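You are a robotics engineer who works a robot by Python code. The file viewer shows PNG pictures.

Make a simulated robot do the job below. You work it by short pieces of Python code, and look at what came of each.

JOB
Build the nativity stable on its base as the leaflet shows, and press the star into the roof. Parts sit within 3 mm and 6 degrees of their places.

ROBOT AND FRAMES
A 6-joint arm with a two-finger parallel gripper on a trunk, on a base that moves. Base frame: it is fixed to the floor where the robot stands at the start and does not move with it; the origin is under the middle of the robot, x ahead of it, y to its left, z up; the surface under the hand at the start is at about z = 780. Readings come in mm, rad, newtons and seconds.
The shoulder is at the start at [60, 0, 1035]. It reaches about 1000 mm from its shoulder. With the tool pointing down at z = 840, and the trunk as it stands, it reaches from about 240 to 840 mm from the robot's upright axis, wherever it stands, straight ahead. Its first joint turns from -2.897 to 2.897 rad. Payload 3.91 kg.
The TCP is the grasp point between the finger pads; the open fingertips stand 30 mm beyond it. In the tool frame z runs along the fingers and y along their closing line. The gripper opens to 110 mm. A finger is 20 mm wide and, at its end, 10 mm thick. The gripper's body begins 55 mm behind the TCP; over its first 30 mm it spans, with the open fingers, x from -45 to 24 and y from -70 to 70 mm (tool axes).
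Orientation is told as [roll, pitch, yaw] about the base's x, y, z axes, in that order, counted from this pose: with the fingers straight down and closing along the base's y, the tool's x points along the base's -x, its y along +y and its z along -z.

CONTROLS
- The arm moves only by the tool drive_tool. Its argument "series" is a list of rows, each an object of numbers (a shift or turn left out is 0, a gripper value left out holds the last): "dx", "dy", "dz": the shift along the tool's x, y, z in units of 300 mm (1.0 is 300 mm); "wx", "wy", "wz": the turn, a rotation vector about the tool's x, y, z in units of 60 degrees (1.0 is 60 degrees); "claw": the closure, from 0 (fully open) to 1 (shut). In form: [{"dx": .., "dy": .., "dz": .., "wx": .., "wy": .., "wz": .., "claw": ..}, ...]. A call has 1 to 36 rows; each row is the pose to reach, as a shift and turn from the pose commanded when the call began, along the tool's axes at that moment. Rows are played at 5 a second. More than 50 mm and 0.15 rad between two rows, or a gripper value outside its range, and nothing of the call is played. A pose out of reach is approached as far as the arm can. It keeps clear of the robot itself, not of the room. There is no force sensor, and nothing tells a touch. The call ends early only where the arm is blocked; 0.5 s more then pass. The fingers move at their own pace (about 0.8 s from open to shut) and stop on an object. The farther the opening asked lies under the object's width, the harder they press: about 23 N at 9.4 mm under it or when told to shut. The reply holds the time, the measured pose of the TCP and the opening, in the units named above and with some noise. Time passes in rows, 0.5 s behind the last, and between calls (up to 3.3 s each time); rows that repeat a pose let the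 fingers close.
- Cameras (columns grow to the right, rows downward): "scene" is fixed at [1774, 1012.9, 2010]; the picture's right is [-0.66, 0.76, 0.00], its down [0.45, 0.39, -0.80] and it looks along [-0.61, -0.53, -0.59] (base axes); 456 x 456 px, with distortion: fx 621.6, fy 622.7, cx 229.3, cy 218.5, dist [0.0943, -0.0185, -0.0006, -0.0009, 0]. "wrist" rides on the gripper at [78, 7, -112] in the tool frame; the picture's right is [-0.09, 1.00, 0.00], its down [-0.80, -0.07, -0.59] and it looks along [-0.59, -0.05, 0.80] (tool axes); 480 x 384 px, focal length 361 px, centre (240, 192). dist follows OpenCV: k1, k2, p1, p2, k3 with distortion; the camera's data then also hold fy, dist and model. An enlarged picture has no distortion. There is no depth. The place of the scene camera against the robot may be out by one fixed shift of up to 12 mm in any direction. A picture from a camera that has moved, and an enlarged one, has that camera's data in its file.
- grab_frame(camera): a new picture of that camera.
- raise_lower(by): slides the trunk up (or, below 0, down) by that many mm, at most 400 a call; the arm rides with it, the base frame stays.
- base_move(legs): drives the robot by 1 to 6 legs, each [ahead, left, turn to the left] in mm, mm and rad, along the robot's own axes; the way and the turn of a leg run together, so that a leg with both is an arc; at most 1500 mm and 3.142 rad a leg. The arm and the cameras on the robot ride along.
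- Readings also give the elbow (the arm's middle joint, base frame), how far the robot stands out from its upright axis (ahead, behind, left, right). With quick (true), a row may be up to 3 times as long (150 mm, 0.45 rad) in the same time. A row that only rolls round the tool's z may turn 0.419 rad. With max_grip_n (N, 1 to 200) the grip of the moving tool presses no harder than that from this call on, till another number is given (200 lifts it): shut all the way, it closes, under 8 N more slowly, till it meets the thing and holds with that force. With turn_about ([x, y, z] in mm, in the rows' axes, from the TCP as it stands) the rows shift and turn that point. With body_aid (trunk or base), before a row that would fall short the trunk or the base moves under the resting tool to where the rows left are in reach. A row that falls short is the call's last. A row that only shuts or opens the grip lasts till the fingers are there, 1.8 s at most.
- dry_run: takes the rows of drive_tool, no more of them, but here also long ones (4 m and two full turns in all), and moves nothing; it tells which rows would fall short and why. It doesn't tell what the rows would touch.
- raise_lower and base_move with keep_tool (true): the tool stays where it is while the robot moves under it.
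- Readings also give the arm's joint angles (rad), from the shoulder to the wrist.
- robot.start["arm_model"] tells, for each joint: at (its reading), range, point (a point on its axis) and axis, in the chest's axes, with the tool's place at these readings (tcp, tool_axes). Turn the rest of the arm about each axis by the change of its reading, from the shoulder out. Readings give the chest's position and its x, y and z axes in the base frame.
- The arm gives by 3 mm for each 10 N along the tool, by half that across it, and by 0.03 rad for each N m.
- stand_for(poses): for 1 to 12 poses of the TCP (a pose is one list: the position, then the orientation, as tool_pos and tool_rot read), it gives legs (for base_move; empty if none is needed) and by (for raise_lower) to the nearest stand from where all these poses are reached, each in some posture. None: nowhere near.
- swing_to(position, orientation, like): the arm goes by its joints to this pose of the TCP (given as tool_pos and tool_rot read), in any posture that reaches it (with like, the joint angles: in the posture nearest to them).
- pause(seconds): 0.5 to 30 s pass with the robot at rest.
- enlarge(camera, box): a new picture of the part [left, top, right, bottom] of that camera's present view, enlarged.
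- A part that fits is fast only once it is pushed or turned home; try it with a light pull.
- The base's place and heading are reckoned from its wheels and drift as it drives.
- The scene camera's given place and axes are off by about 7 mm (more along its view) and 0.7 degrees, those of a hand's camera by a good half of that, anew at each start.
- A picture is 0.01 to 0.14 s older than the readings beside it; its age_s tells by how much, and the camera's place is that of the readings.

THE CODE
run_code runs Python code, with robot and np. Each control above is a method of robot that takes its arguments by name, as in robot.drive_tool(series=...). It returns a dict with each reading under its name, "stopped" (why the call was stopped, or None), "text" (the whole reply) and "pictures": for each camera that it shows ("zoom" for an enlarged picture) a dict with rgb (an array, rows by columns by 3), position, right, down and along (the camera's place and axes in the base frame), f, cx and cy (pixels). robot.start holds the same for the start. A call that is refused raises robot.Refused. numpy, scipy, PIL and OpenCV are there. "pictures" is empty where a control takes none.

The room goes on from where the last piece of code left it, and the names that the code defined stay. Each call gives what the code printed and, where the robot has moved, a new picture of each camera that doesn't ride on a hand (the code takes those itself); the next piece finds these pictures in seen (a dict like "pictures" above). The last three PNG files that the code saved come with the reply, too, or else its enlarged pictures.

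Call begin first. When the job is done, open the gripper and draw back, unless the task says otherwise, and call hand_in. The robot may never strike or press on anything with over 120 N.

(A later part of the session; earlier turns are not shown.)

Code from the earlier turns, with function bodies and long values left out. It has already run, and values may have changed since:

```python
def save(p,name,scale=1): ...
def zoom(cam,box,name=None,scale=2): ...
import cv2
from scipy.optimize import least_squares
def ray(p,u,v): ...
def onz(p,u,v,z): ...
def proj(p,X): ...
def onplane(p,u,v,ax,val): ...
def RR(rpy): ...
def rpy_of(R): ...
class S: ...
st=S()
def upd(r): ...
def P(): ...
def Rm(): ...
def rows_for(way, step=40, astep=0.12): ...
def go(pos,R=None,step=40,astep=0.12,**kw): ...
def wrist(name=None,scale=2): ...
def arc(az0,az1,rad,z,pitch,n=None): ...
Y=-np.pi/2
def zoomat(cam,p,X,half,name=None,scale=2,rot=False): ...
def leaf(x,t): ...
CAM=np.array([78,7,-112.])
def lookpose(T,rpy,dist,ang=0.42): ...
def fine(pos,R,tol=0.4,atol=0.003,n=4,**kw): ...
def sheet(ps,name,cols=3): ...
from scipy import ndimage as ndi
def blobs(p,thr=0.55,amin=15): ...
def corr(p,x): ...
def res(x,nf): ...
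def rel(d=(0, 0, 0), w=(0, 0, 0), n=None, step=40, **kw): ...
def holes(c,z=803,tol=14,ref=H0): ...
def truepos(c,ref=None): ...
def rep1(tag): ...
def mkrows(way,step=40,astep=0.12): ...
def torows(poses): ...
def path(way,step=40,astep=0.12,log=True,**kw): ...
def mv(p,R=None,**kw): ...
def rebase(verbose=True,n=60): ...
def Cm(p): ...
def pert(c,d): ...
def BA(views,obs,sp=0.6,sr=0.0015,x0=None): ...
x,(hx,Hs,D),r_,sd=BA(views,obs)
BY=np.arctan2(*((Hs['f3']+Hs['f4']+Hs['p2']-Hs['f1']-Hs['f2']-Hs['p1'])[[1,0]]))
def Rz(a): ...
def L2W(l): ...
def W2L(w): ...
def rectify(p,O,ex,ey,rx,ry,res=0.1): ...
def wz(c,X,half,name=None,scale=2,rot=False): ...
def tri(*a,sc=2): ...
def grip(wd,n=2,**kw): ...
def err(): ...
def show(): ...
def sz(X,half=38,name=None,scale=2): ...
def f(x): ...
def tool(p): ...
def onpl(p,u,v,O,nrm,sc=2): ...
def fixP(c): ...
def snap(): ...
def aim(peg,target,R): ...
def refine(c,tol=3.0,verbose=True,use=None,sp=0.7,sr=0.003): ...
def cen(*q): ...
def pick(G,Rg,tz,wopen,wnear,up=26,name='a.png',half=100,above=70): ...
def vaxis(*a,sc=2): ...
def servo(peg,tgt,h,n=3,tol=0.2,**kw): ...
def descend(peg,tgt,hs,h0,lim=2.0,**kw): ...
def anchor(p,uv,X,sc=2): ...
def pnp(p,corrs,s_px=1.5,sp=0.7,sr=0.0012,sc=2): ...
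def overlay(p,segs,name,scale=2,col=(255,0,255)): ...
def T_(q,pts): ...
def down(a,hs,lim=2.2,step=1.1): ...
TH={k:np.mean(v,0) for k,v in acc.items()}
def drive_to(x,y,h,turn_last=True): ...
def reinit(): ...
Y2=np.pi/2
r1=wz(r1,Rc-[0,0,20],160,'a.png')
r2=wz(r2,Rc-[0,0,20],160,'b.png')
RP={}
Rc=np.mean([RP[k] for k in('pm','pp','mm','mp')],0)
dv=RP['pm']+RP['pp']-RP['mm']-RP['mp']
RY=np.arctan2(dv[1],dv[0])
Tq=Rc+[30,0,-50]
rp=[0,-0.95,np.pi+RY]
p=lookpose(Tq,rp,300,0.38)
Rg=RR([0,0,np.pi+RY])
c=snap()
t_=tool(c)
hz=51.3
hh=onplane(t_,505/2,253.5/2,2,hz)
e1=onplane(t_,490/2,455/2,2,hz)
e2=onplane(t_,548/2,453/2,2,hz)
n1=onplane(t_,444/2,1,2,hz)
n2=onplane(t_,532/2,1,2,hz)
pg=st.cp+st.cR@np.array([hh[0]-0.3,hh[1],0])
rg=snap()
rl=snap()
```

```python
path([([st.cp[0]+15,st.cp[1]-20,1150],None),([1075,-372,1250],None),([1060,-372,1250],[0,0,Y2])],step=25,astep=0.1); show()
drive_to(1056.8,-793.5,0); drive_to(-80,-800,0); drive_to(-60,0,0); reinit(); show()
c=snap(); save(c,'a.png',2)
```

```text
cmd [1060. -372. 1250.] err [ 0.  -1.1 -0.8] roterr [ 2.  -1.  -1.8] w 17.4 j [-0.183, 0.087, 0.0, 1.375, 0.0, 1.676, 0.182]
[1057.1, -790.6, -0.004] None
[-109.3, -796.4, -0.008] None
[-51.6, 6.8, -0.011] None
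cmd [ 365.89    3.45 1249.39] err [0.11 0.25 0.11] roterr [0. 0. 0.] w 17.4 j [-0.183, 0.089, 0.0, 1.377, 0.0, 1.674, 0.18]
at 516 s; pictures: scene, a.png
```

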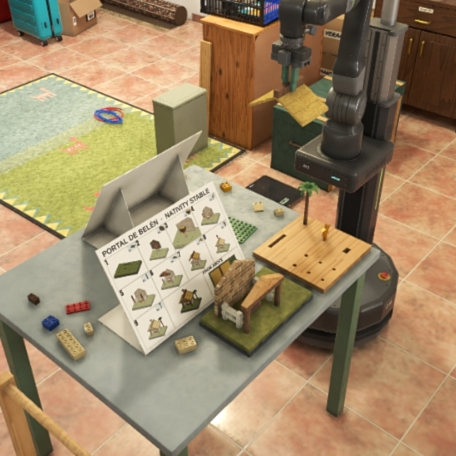

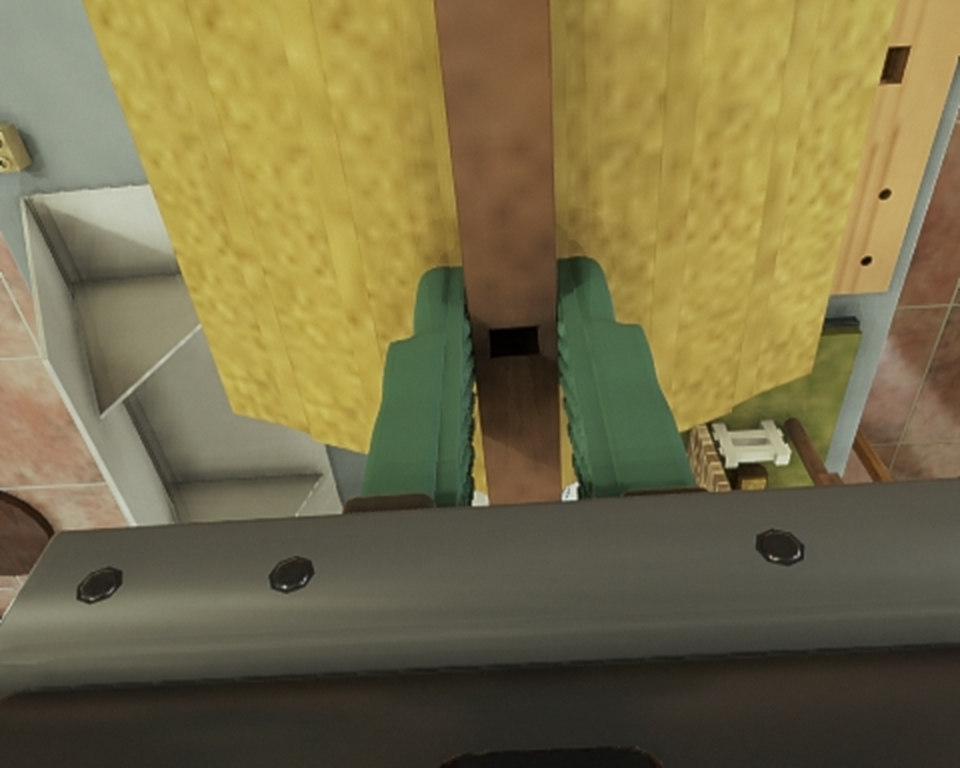

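```python
print(onz(c,885/2,194/2,797.4)-TH['a1'],onz(c,867/2,261/2,797.4)-TH['b1'])
p0,R0_=st.cp.copy(),st.cR.copy()
way=[([470,170,1250],[0,-0.6,0.4]),([540,250,1250],[0,-1.25,0.55])]
print(robot.dry_run(series=torows(mkrows(way,30,0.08)))['text'])
path(way,step=30,astep=0.08); show()
u1=sz([590,310,1230],55,'a.png')
```

```text
[ 22.79 -19.92   0.  ] [ 23.3  -21.68   0.  ]
every row is in reach
cmd [ 540.  250. 1250.] err [ 0.3 -2.8  1.6] roterr [-0.77  1.87 -0.05] w 17.4 j [-0.539, 0.236, 0.0, 1.576, 0.211, 0.08, -0.216]
at 521 s; pictures: scene, a.png
```

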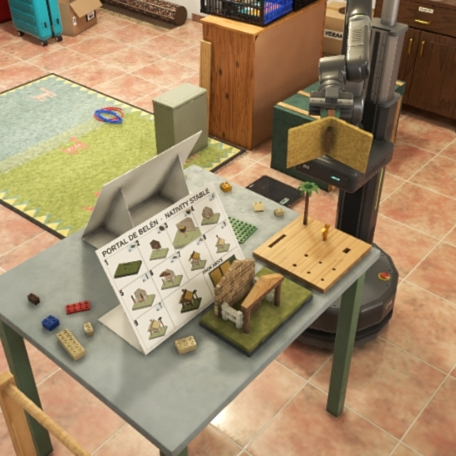

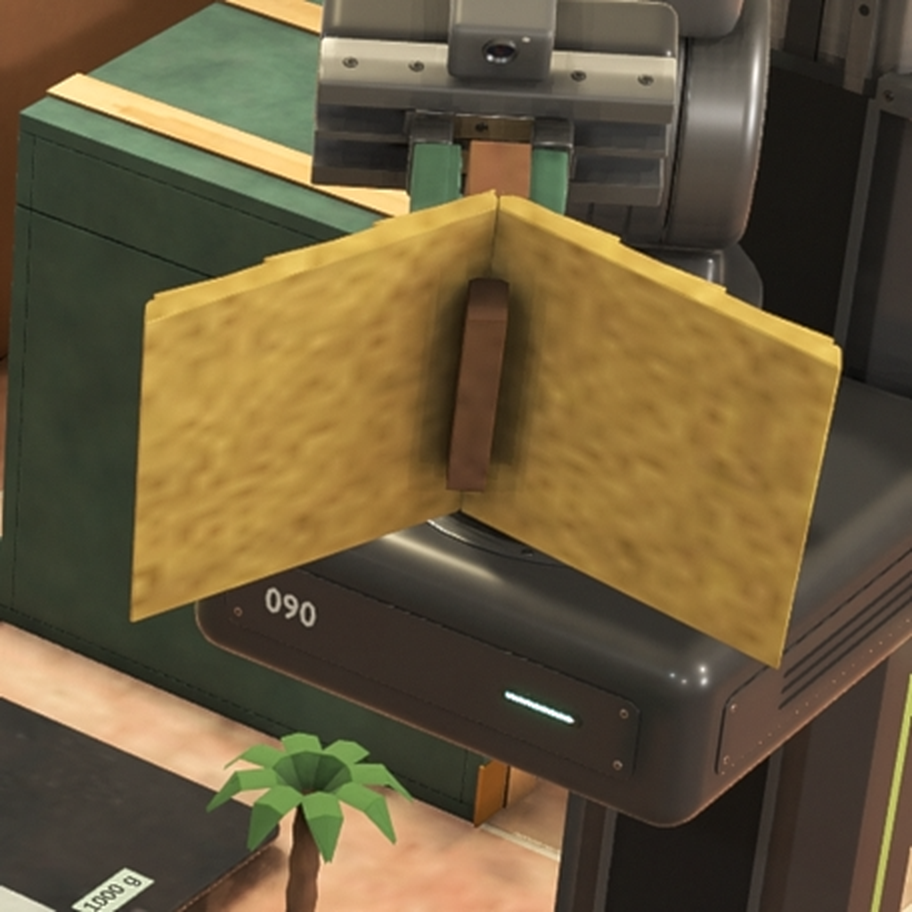

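```python
c=snap(); q=dict(P=(c['P']+P()+st.cp)/3,R=Rm())
u2=sz(q['P']+q['R'][:,2]*60+[-22,20,0],22,'a.png')
# roof underside model in tool frame: eave lower corners
zt=875.0-863.3
eav=[(-67.5,-98,zt+83.3),(67.5,-98,zt+83.3),(-67.5,98,zt+83.3),(67.5,98,zt+83.3)]
uv=[(144,320),(131,622),(840,368),(780,668)]
def f(x):
    E=Rz(x[3]); return np.concatenate([proj(u1,q['P']+x[:3]+E@q['R']@np.array([X[0],X[1]+np.sign(X[1])*x[4],X[2]]))[0]*2-np.array(w) for X,w in zip(eav,uv)]+[[x[2]*2]])
so=least_squares(f,np.r_[-22,20,0,0,0]); print(so.x,so.fun)
q2=dict(P=q['P']+so.x[:3],R=Rz(so.x[3])@q['R'])
def intool(p,q,u,v,ax,val):
    X=onpl(p,u,v,q['P']+q['R'][:,ax]*val,q['R'][:,ax]); return q['R'].T@(X-q['P'])
for n,w,yy in [('keel tip near L',(465,319),-6),('keel tip far L',(447,489),-6),('keel root near L',(469,282),-6),('apex far',(461,511),0),('apex near',(495,211),0)]:
    print(n,[intool(u1,q2,*w,2,zz) for zz in (44,50,56)])
```

```text
[-19.68  20.73   0.06   0.03   1.73] [-0.58  1.27  0.6  -0.99 -0.02 -0.65  0.04  0.39  0.12]
keel tip near L [array([-23.7 ,  -5.87,  44.  ]), array([-30.  ,  -6.07,  50.  ]), array([-36.3 ,  -6.28,  56.  ])]
keel tip far L [array([53.08, -5.54, 44.  ]), array([46.37, -5.74, 50.  ]), array([39.65, -5.95, 56.  ])]
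keel root near L [array([-39.64,  -5.91,  44.  ]), array([-45.86,  -6.11,  50.  ]), array([-52.07,  -6.32,  56.  ])]
apex far [array([62.93, -0.43, 44.  ]), array([56.16, -0.66, 50.  ]), array([49.39, -0.9 , 56.  ])]
apex near [array([-69.98,  -0.68,  44.  ]), array([-76.02,  -0.92,  50.  ]), array([-82.07,  -1.15,  56.  ])]
at 521 s; pictures: a.png
```

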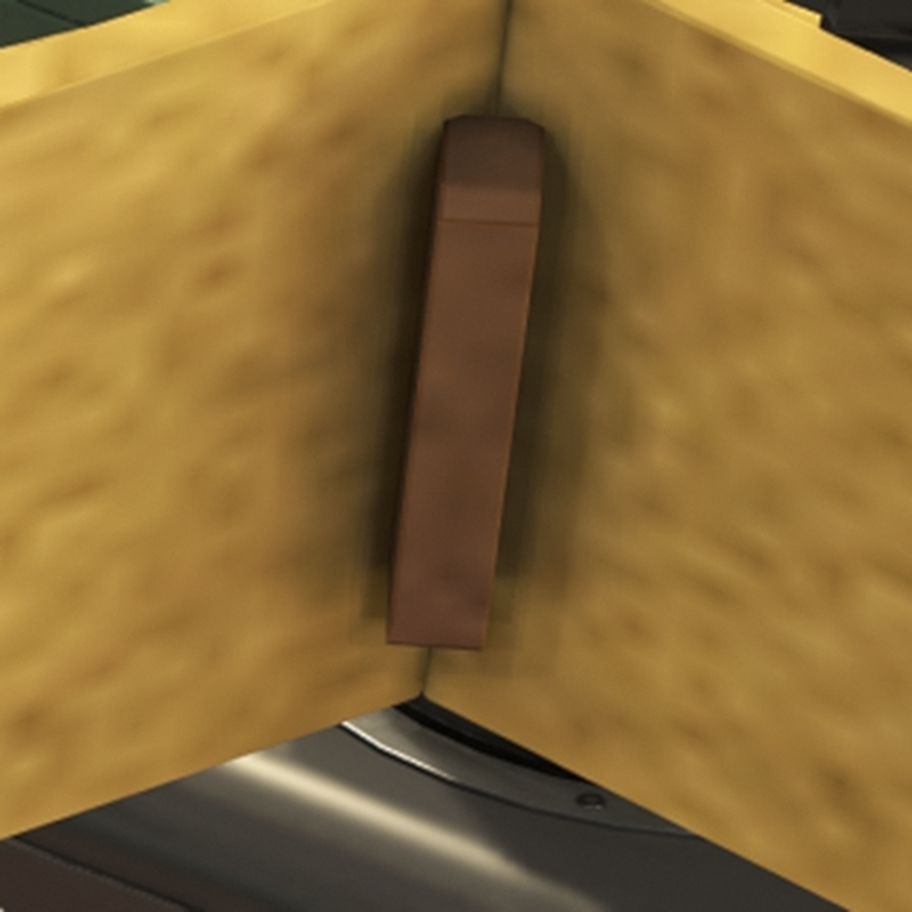

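```python
path([([470,170,1250],[0,-0.6,0.4]),(p0,R0_)],step=30,astep=0.08); show()
c=snap(); print('grip shift px',cv2.phaseCorrelate(rl['rgb'][20:120,120:380].mean(2).astype(np.float32),c['rgb'][20:120,120:380].mean(2).astype(np.float32)))
# odometry -> table frame
OD=dict(a=0.03,Xa=np.array([538.8,312.2,0]),Xb=np.array([516.0,332.16,0]))
def to_odom(X): return Rz(-OD['a'])@(np.asarray(X,float)-OD['Xb'])+OD['Xa']
def to_old(X): return Rz(OD['a'])@(np.asarray(X,float)-OD['Xa'])+OD['Xb']
g=to_odom([-50,745,0]); drive_to(g[0],g[1],-0.03)
g=to_odom([640,745,0]); drive_to(g[0],g[1],Y-0.03); reinit(); show()
c=snap(); save(c,'a.png',2)
```

```text
cmd [ 365.89    3.45 1249.39] err [ 0.11 -0.65 -0.99] roterr [-2.03 -4.99  0.99] w 17.4 j [-0.182, 0.087, 0.0, 1.381, -0.002, 1.669, 0.176]
grip shift px ((0.14835029786644327, 0.037353986416150065), 0.8943437872992621)
[-12.2, 745.6, -0.031] None
[672.3, 716.7, -1.586] None
cmd [ 665.21  301.45 1249.17] err [-0.01  0.85  0.73] roterr [0. 0. 0.] w 17.4 j [-0.18, 0.087, 0.0, 1.381, -0.002, 1.669, 0.175]
at 538 s; pictures: scene, a.png
```

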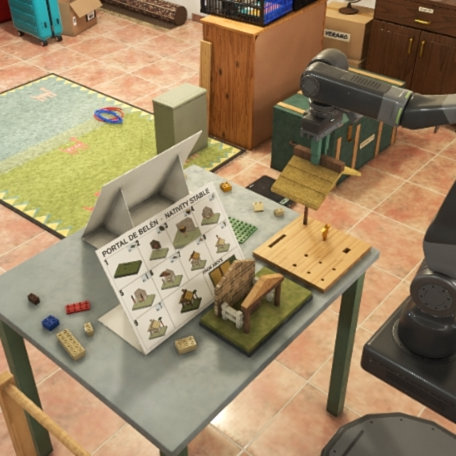

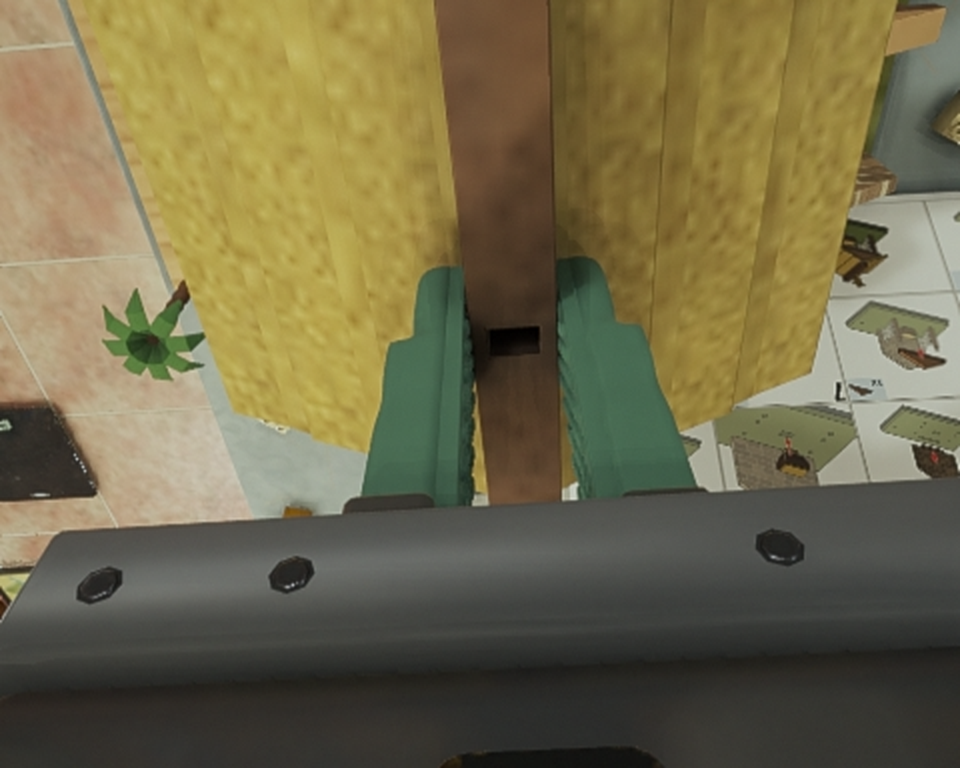

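```python
G=S(); G.E=Rz(OD['a']); G.t=OD['Xb']-G.E@OD['Xa']
def P(): return G.E@np.array(st.r['tool_pos'],float)+G.t
def Rm(): return G.E@RR(st.r['tool_rot'])
def wrist(name=None,scale=2):
    p=dict(robot.grab_frame(camera='wrist')['pictures']['wrist'])
    p['position']=G.E@p['position']+G.t
    for k in('right','down','along'): p[k]=G.E@p[k]
    if name: save(p,name,scale)
    return p
reinit(); print(st.cp,rpy_of(st.cR))
rv=[]
for p,rpy in [([775,350,1150],[0,0,Y]),([770,330,1110],[0,0,Y]),([800,330,1180],[0,0,Y]),([860,300,1110],[0,0,Y]),([900,300,1160],[0,0,Y]),([790,360,1200],[0,0,Y])]:
    mv(p,rpy,step=25); rv.append(snap())
sheet([c['rgb'][:270] for c in rv],'a.png')
```

```text
[ 642.68  325.21 1249.17] [-0.   -0.01 -1.55]
at 547 s; pictures: scene, a.png
```

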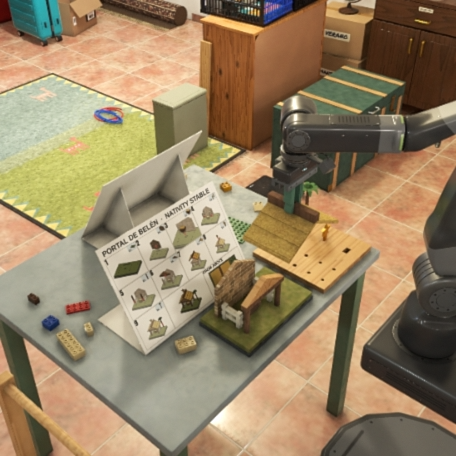

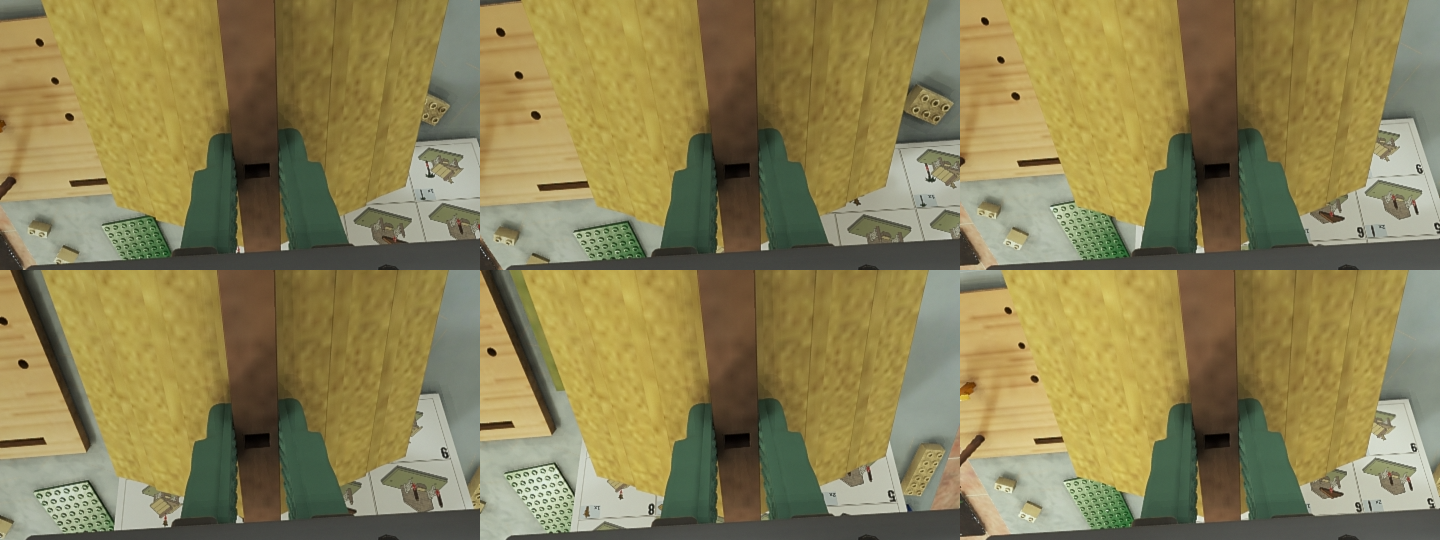

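```python
for p,rpy in [([500,300,1130],[0,0,Y]),([480,290,1170],[0,0,Y]),([400,340,1150],[0,0,Y]),([340,350,1150],[0,0,Y]),([900,270,1120],[0,0,Y]),([880,280,1090],[0,0,Y])]:
    mv(p,rpy,step=25); rv.append(snap())
LM=dict(TH); LM['palm']=Hs['palm']
def register(vs,tol=14,apply=True):
    ob=[]
    for k,c in enumerate(vs):
        B=blobs(c,0.62)
        for n,X in LM.items():
            W=np.array([onz(c,b[0],b[1],X[2]) for b in B]); d=np.linalg.norm(W-X,axis=1); i=d.argmin()
            ring=X+(5.2 if n=='palm' else 6 if n[0]=='p' else 5)*np.array([[np.cos(a),np.sin(a),0] for a in np.linspace(0,2*np.pi,32,endpoint=False)])
            A=cv2.contourArea(proj(c,ring).astype(np.float32))
            if d[i]<tol and 0.75<B[i,2]/A<1.25 and 6<B[i,0]<474: ob.append((k,n,B[i,:2]))
    C0=np.array([700,260,800.])
    def f(x):
        E=Rz(x[3]); out=[]
        for k,n,uv in ob:
            o,d=ray(vs[k],*uv); o=E@(o-C0)+C0+x[:3]; d=E@d; X=LM[n]; out.append((o+d*(X[2]-o[2])/d[2]-X)[:2])
        return np.concatenate(out)
    so=least_squares(f,np.zeros(4),loss='soft_l1'); x=so.x; print('reg',x[:3],x[3]*1000,'n',len(ob),'rms',so.fun.std())
    for (k,n,uv),e in zip(ob,so.fun.reshape(-1,2)): print(k,n,e,end=' | ')
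    if apply:
        E=Rz(x[3]); t=C0+x[:3]-E@C0; G.E=E@G.E; G.t=E@G.t+t; st.cp=E@st.cp+t; st.cR=E@st.cR
        st.log=[(E@l[0]+t,E@l[1],E@l[2]+t,E@l[3]) for l in st.log]
    return x
x=register(rv); print(); rebase();
```

```text
reg [-3.88 -6.13  0.71] 6.467845416308884 n 19 rms 0.777645638250095
0 a1 [ 0.38 -0.93] | 0 a2 [ 0.53 -0.96] | 0 pa [ 0.66 -1.08] | 1 a1 [-0.63  0.75] | 1 a2 [-0.56  0.73] | 1 pa [-0.6   0.46] | 2 a1 [1.36 1.3 ] | 2 a2 [1.5 1.4] | 2 pa [1.54 1.53] | 3 pb [-0.59 -0.19] | 4 pb [ 0.35 -0.66] | 5 a1 [-0.91 -0.36] | 5 a2 [-0.78 -0.37] | 5 pa [-0.55 -0.4 ] | 8 palm [-0.31 -0.43] | 9 b2 [-0.05 -0.39] | 9 pb [ 0.12 -0.43] | 10 palm [-0.23  0.62] | 11 palm [0.09 0.56] | 
rebase n 12 [0.28 0.48 0.1 ] [ 0.93  1.85 -0.34] sd pos [0.67 0.68 0.79] sd rot [0.   0.75 0.5 ]
at 561 s; pictures: scene
```

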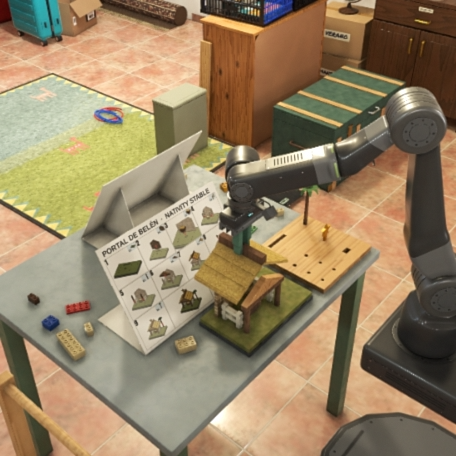

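```python
c=snap(); hz=wz(c,c['P']+c['R'][:,2]*11.7,40); 
g_=hz['rgb'].mean(2); m=g_<0.45*np.median(g_[150:230,200:280].max()); lab,n=ndi.label(g_<25)
i=lab[192,240]; yy,xx=np.nonzero(lab==i); print(i,len(xx),xx.mean(),yy.mean())
hin=onplane(tool(c),514.5/2,341/2,2,11.7); print('socket in tool',hin,[onplane(tool(c),u/2,v/2,2,11.7) for u,v in [(434,1),(550,1),(488,503),(561,500)]])
Rt=RR([0,0,Y+BY]); rt=L2W([0,24.5,145.3+40.5])-Rt@np.array([hin[0],hin[1],0]); print(rt)
path([([rt[0],rt[1],1085],Rt),(rt+[0,0,30],None,10)],step=20); show()
def roof_model(Q):
    s_=[[(x,y,11.7) for x,y in [(-67.5,-8.9),(67.5,-8.9),(67.5,8.9),(-67.5,8.9),(-67.5,-8.9)]],[(67.5,-99.7,95),(67.5,0,40.5),(67.5,99.7,95),(-67.5,99.7,95)],[(67.5,8.9,11.7),(67.5,8.9,33.5)],[(-67.5,8.9,11.7),(-67.5,8.9,33.5)]]
    return [T_(Q,g) for g in s_]
s1=sz(L2W([0,24.5,150]),46); Q=dict(P=L2W([0,24.5,185.8+30]),R=Rt); overlay(s1,roof_model(Q),'a.png')
c=snap(); save(c,'b.png',2)
```

```text
10 7392 238.2019751082251 162.901920995671
socket in tool [ 1.31  0.   11.7 ] [array([64.57, -8.89, 11.7 ]), array([63.07,  8.91, 11.7 ]), array([-45.02,  -9.04,  11.7 ]), array([-45.5,   8.7,  11.7])]
[817.07 251.07 991.3 ]
cmd [ 817.07  251.07 1021.3 ] err [ 0.1  -0.64 -0.19] roterr [-0.03  2.    2.57] w 17.4 j [-0.527, 0.499, 0.0, 1.548, 0.0, 1.096, 0.531]
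at 564 s; pictures: scene, a.png, b.png
```

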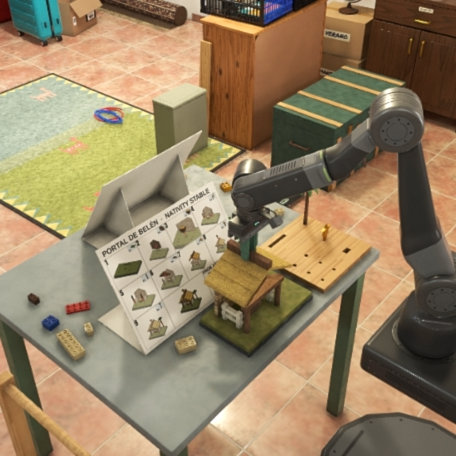

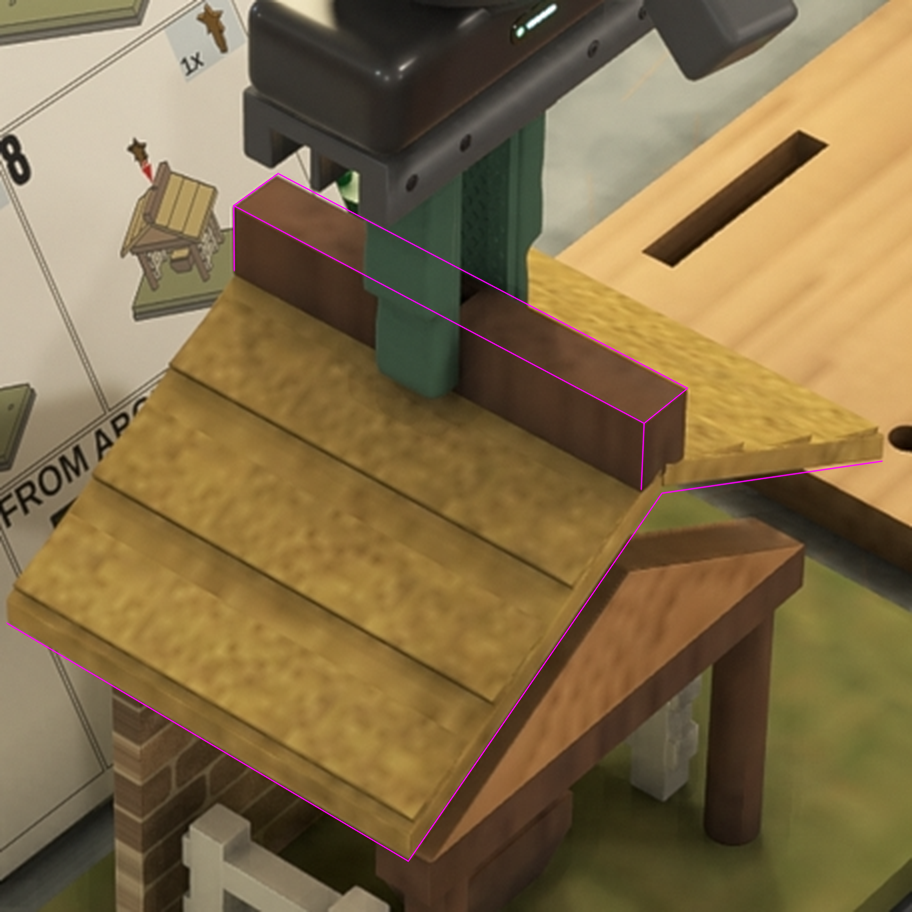

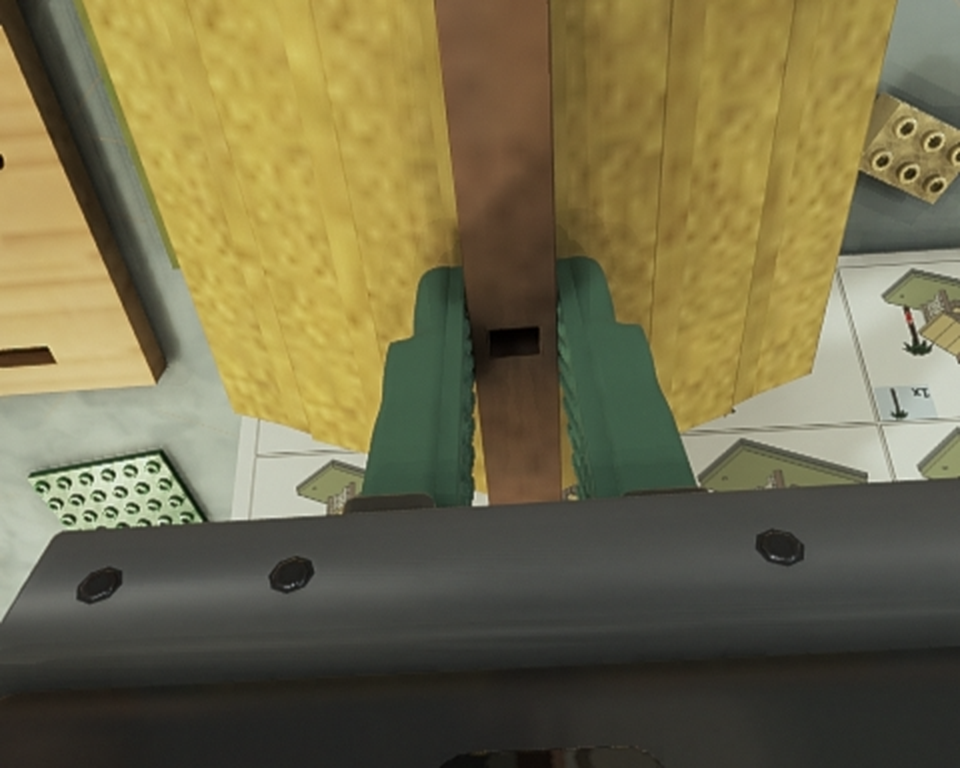

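```python
h=down(rt,[20,16,13,10,7,4,2,0,-2,-4,-6],lim=2.4)
s1=sz(L2W([0,24.5,130]),46); Q=dict(P=L2W([0,24.5,185.8]),R=Rt); overlay(s1,roof_model(Q),'a.png')
```

```text
h 20 lag [-0.56 -0.34  0.35] rot [-0.03  2.    2.57] w 17.4
  h 16 lag [-0.02 -0.45 -0.83] rot [-0.03  2.    2.57] w 17.4
  h 13 lag [-0.61 -1.28  0.1 ] rot [1.97 2.03 2.57] w 17.4
  h 10 lag [-0.98 -0.98 -0.31] rot [1.97 2.03 2.57] w 17.4
  h 7 lag [ 0.48  0.18 -0.35] rot [-0.03  2.    2.57] w 17.4
  h 4 lag [-0.7   0.51 -1.38] rot [1.97 2.03 2.57] w 17.4
  h 2 lag [ 0.52 -0.3   0.7 ] rot [-0.03  2.    2.57] w 17.4
  h 0 lag [-0.1  -0.28 -0.29] rot [1.97 2.03 2.57] w 17.4
  h -2 lag [ 0.23 -0.95 -0.47] rot [0.   0.   2.57] w 17.4
  h -4 lag [ 0.63 -0.83  2.91] rot [ 0.03 -2.    3.57] w 17.4
at 574 s; pictures: scene, a.png
```

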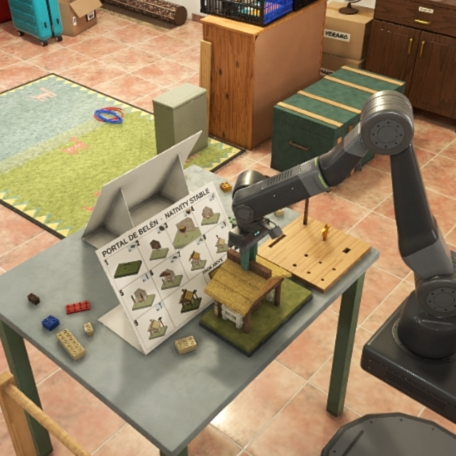

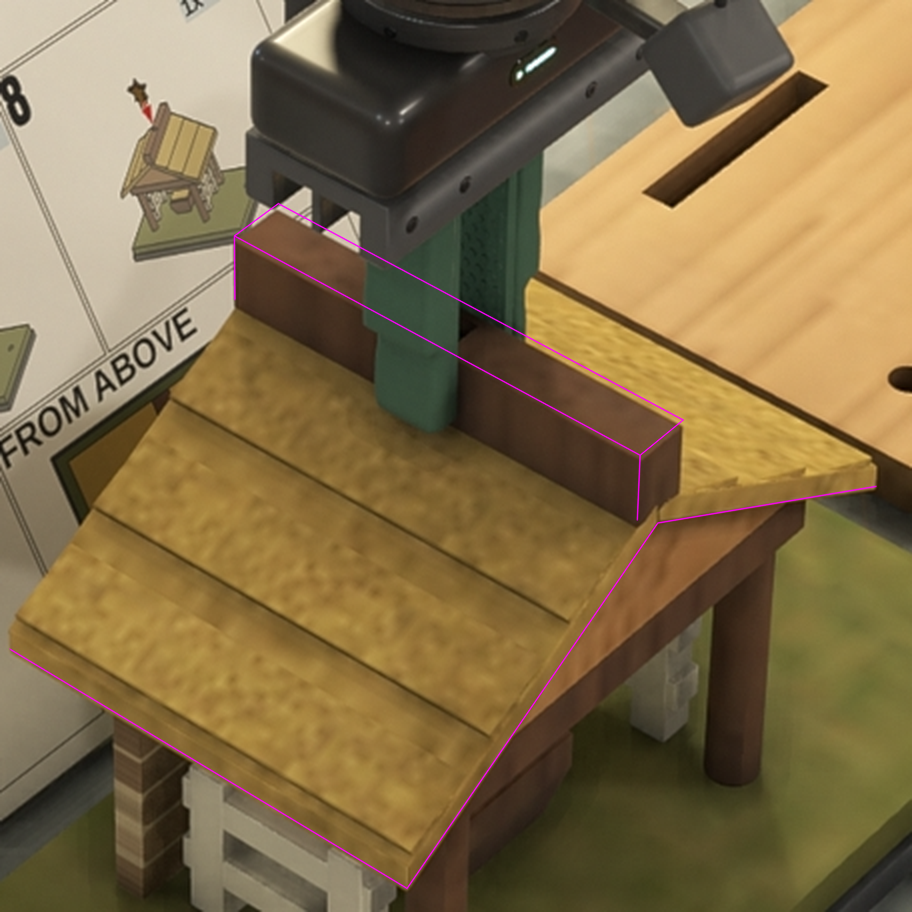

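```python
mv(rt+[0,-0.3,-1.3],step=2); print(grip(36)); mv(st.cp+[0,0,55],step=10); grip(80,n=1)
sock0=L2W([0,24.5,173])
p=lookpose(sock0,[0,0.35,Y],230,0.38); print(p); mv(p,[0,0.35,Y]); c=snap(); so1=wz(c,sock0,110,'a.png')
Tq=L2W([0,83,110]); rp=[0,-0.85,Y]; p=lookpose(Tq,rp,250,0.38); print(p,p+RR(rp)@CAM,p-RR(rp)[:,2]*205)
way=[([820,400,1080],[0,-0.3,Y]),(p,rp)]
print(robot.dry_run(series=torows(mkrows(way)))['text'])
so3=sz(sock0,14,'b.png')
```

```text
35.7
[ 816.96  224.41 1076.44]
[816.88 410.87 983.74] [823.88 546.5  999.06] [ 816.88  564.89 1119.04]
would fall short: row 11 (row 11: the arm would meet the robot's body; short by 7.0 mm and 0.035 rad; another posture of the arm reaches the last pose; with body_aid the robot looks for a place from which the rows are in reach)
at 580 s; pictures: scene, a.png, b.png
```

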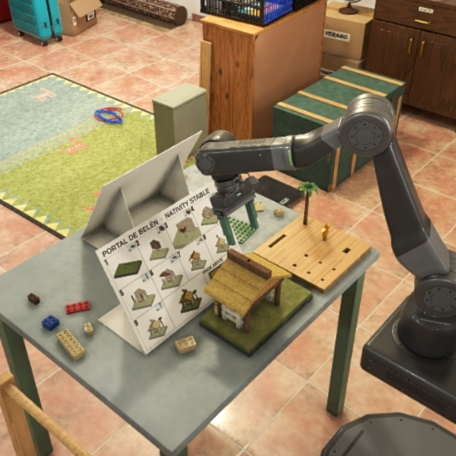

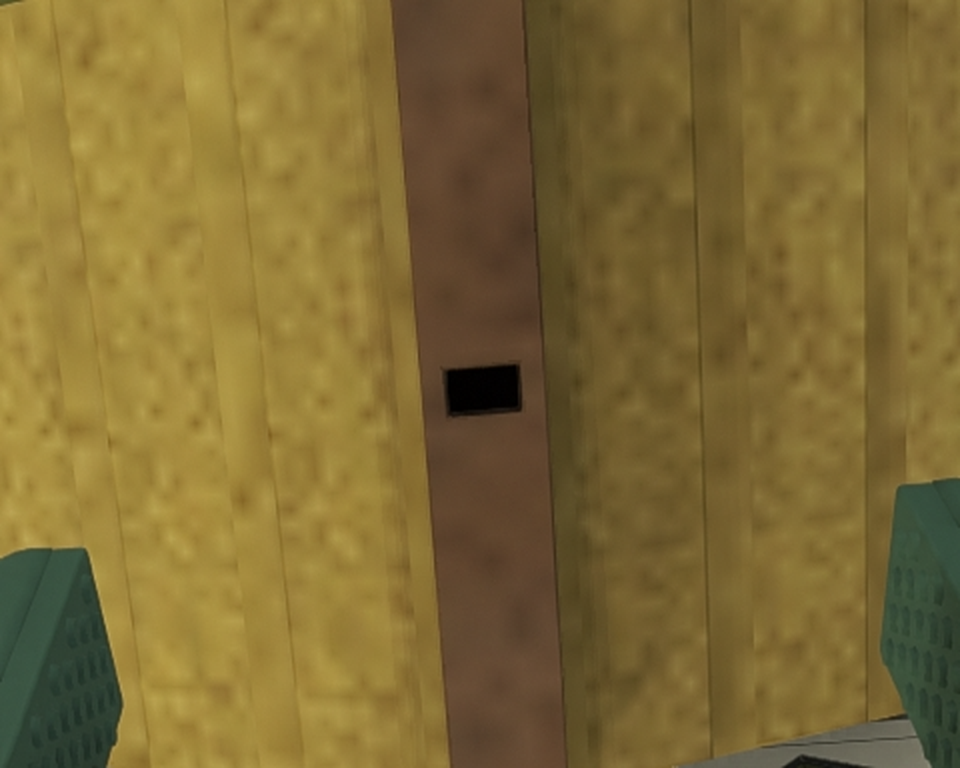

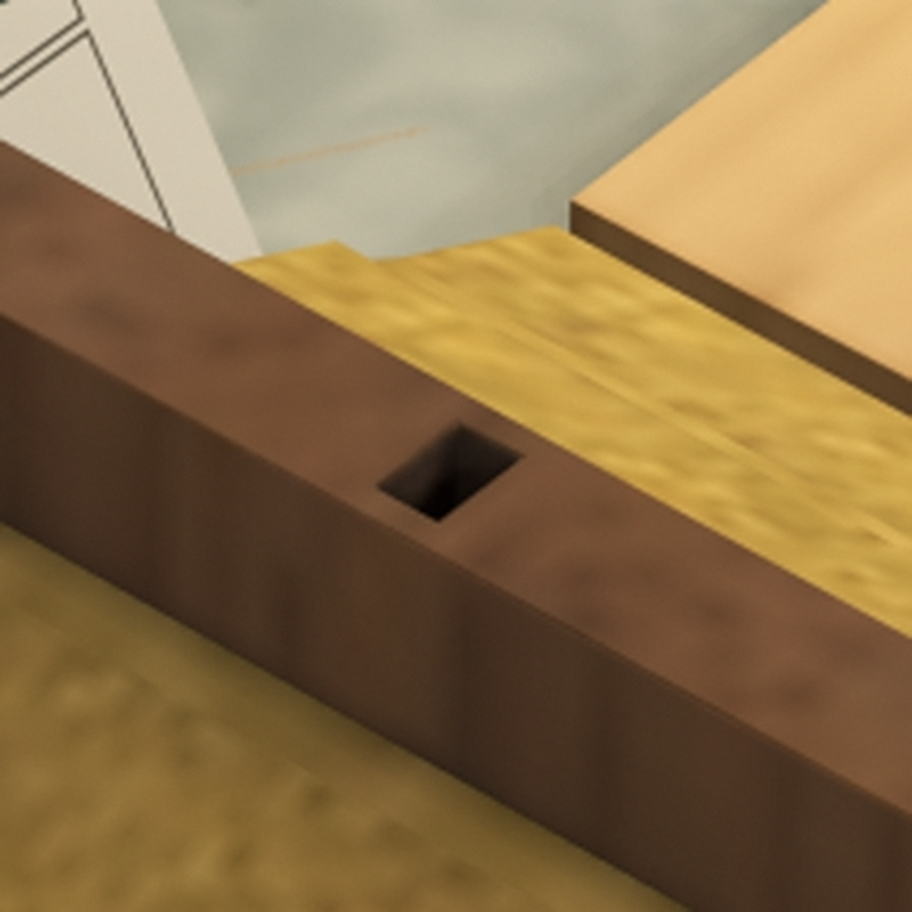

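```python
for n,a_,b_ in [('FL',(442,367),(526,456)),('FR',(521,361),(438,522)),('BR',(523,413),(376,486)),('BL',(446,419),(461,421))]:
    X,e=tri((so1,a_),(so3,b_)); print(n,W2L(X),e)
Sc=np.array([418,233,825.])
p=lookpose(Sc,[0,-0.45,Y],260,0.42); print(p); path([([760,300,1100],[0,0,Y]),([520,350,1040],[0,-0.2,Y]),(p,[0,-0.45,Y])]); show(); c=snap(); s_a=wz(c,Sc,60,'a.png')
s_c=sz(Sc,16,'c.png')
p=lookpose(Sc,[0,0.1,Y],330,0.42); print(p); mv(p,[0,0.1,Y]); c=snap(); s_b=wz(c,Sc,50,'b.png'); s_bf=c
```

```text
FL [ -5.48  27.43 171.61] [0.57 0.57]
FR [  5.81  27.29 171.66] [0.52 0.52]
BR [  5.53  20.22 171.55] [0.7 0.7]
BL [ -5.55  20.27 171.5 ] [0.7 0.7]
[418.8  312.77 925.73]
cmd [418.8  312.77 925.73] err [ 1.57 -0.98 -0.63] roterr [ 2.   -0.   -0.74] w 80.0 j [0.52, 0.51, 0.0, 1.897, 0.576, 0.391, -0.998]
[ 420.9   270.38 1019.02]
at 585 s; pictures: scene, a.png, c.png, b.png
```

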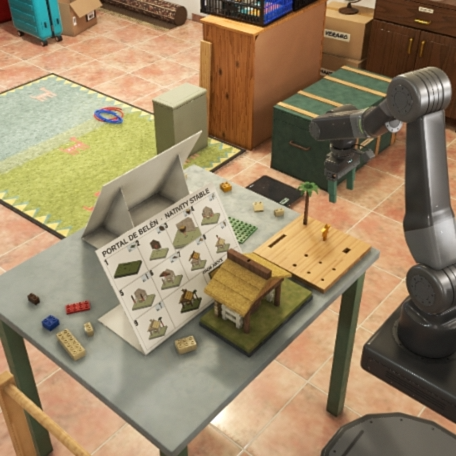

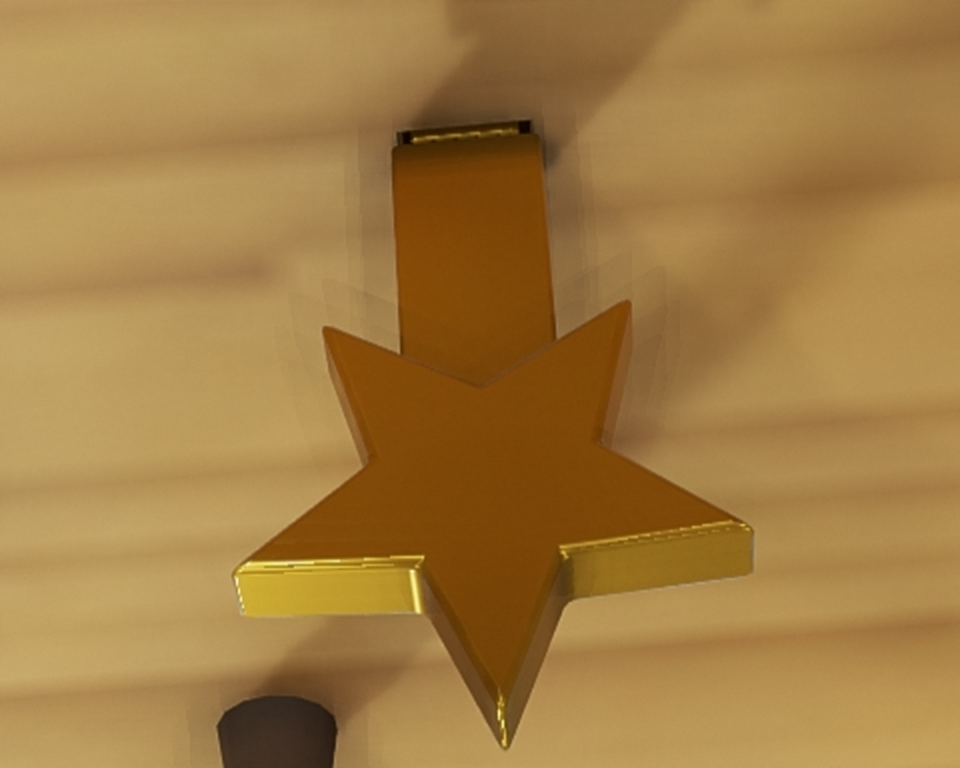

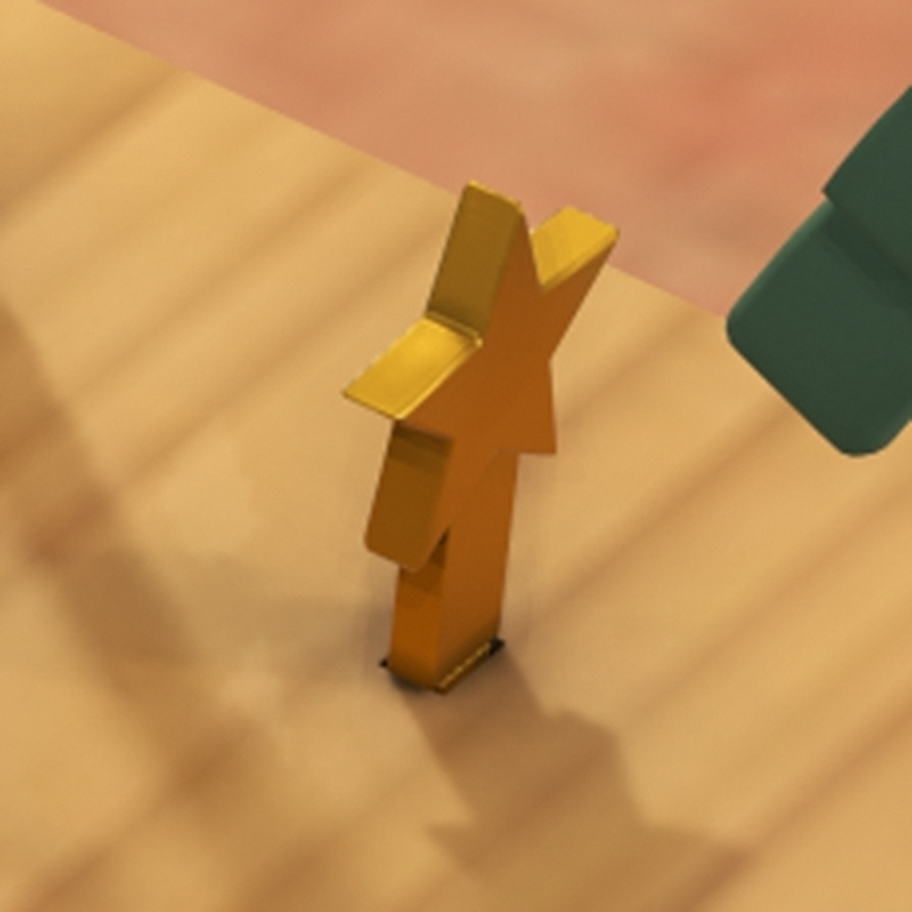

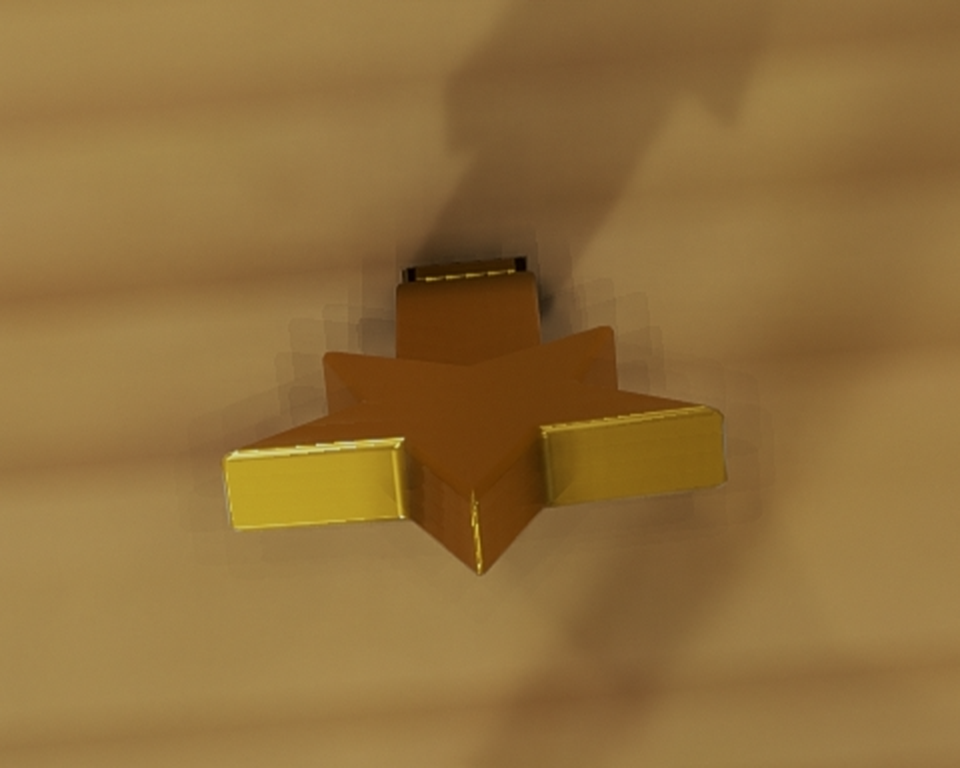

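```python
for n,a_,b_,s_ in [('topF',(501,692),(472,490),(521,207)),('topB',(506,751),(480,576),(471,181)),('LF',(232,575),(222,458),(620,234)),('RF',(753,528),(722,415),(402,418)),('legL',(323,326),(324,352),(556,454)),('legR',(629,299),(611,326),(417,572)),('holeL',(394,131),(401,269),(506,644)),('holeR',(533,119),(527,256),(444,694))]:
    print(n,*tri((s_a,a_),(s_b,b_),(s_c,s_)))
rv=[]
for T0,rpy,d in [([590,270,797],[0,0,Y],340),([600,270,797],[0,0.3,Y],340),([560,270,797],[0.2,0,Y-0.4],340),([590,270,797],[0,0.1,Y+0.3],350),([600,270,797],[0,-0.2,Y],380),([600,270,797],[0,0.2,Y],400),([600,270,797],[0,0,-2.4],400),([580,270,797],[0,0,-np.pi],400)]:
    p=lookpose(T0,rpy,d,0.42); mv(p,rpy); rv.append(snap())
x=register(rv); print(); rebase();
Pc=np.array([391,140,900.])
p=lookpose(Pc,[0,0.25,Y],300,0.42); print(p); path([([520,260,1100],[0,0,Y]),(p,[0,0.25,Y])]); c=snap(); pa_=wz(c,Pc,100,'a.png')
p=lookpose(Pc-[0,0,20],[0,-0.45,Y],330,0.42); print(p); mv(p,[0,-0.45,Y]); c=snap(); pb_=wz(c,Pc-[0,0,20],130,'b.png')
pc_=sz(Pc-[0,0,20],30,'c.png')
```

```text
topF [417.89 235.93 860.31] [0.67 0.49 0.47]
topB [418.   228.95 861.23] [0.5  0.52 0.3 ]
LF [395.85 235.18 845.09] [0.58 0.52 0.55]
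RF [439.95 236.26 845.56] [0.48 0.71 0.63]
legL [404.29 235.46 819.4 ] [0.41 0.43 0.14]
legR [431.56 235.74 819.24] [0.43 0.43 0.22]
holeL [411.53 236.1  797.58] [0.36 0.36 0.15]
holeR [424.25 236.58 798.19] [0.44 0.44 0.01]
reg [-0.19 -0.31 -0.4 ] -1.6500023889927395 n 54 rms 0.702153504426121
0 a1 [ 1.36 -0.64] | 0 a2 [ 1.41 -0.55] | 0 b1 [ 1.26 -0.61] | 0 b2 [ 1.28 -0.49] | 0 pa [ 1.44 -0.48] | 0 pb [ 1.33 -0.37] | 0 palm [ 0.65 -0.2 ] | 1 a1 [0.22 0.42] | 1 a2 [0.22 0.49] | 1 b1 [0.22 0.32] | 1 b2 [0.1 0.4] | 1 pb [0.07 0.48] | 1 palm [-0.48  0.4 ] | 2 a1 [ 0.64 -0.58] | 2 a2 [ 0.66 -0.57] | 2 b1 [ 0.66 -0.5 ] | 2 b2 [ 0.64 -0.53] | 2 pa [ 0.72 -0.54] | 2 pb [ 0.75 -0.42] | 2 palm [ 0.16 -0.21] | 3 a1 [-0.28 -0.28] | 3 a2 [-0.31 -0.41] | 3 b1 [-0.23 -0.27] | 3 b2 [-0.18 -0.37] | 3 pa [-0.21 -0.48] | 3 pb [-0.13 -0.37] | 3 palm [-0.49 -0.27] | 4 a1 [-0.89  0.74] | 4 a2 [-0.88  0.76] | 4 b1 [-0.91  0.64] | 4 b2 [-0.97  0.77] | 4 pa [-0.99  0.8 ] | 4 pb [-1.02  0.78] | 4 palm [-1.59  0.96] | 5 a1 [0.12 0.31] | 5 a2 [0.14 0.27] | 5 b1 [0.24 0.34] | 5 b2 [0.24 0.25] | 5 pa [0.13 0.11] | 5 pb [0.28 0.15] | 5 palm [-0.04  0.19] | 6 a2 [0.46 0.73] | 6 b1 [0.57 0.66] | 6 b2 [0.38 0.61] | 6 pa [0.47 0.76] | 6 pb [0.41 0.6 ] | 6 palm [0.03 0.43] | 7 a1 [-1.44 -0.51] | 7 a2 [-1.45 -0.46] | 7 b1 [-1.42 -0.45] | 7 b2 [-1.38 -0.54] | 7 pa [-1.46 -0.5 ] | 7 pb [-1.37 -0.49] | 7 palm [-1.61 -0.51] | 
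rebase n 36 [ 0.06 -0.48 -0.16] [-0.36  0.04  1.1 ] sd pos [0.75 0.9  0.84] sd rot [1.75 1.63 1.99]
[ 393.    142.89 1067.86]
[ 393.9   273.28 1025.87]
at 606 s; pictures: scene, a.png, b.png, c.png
```

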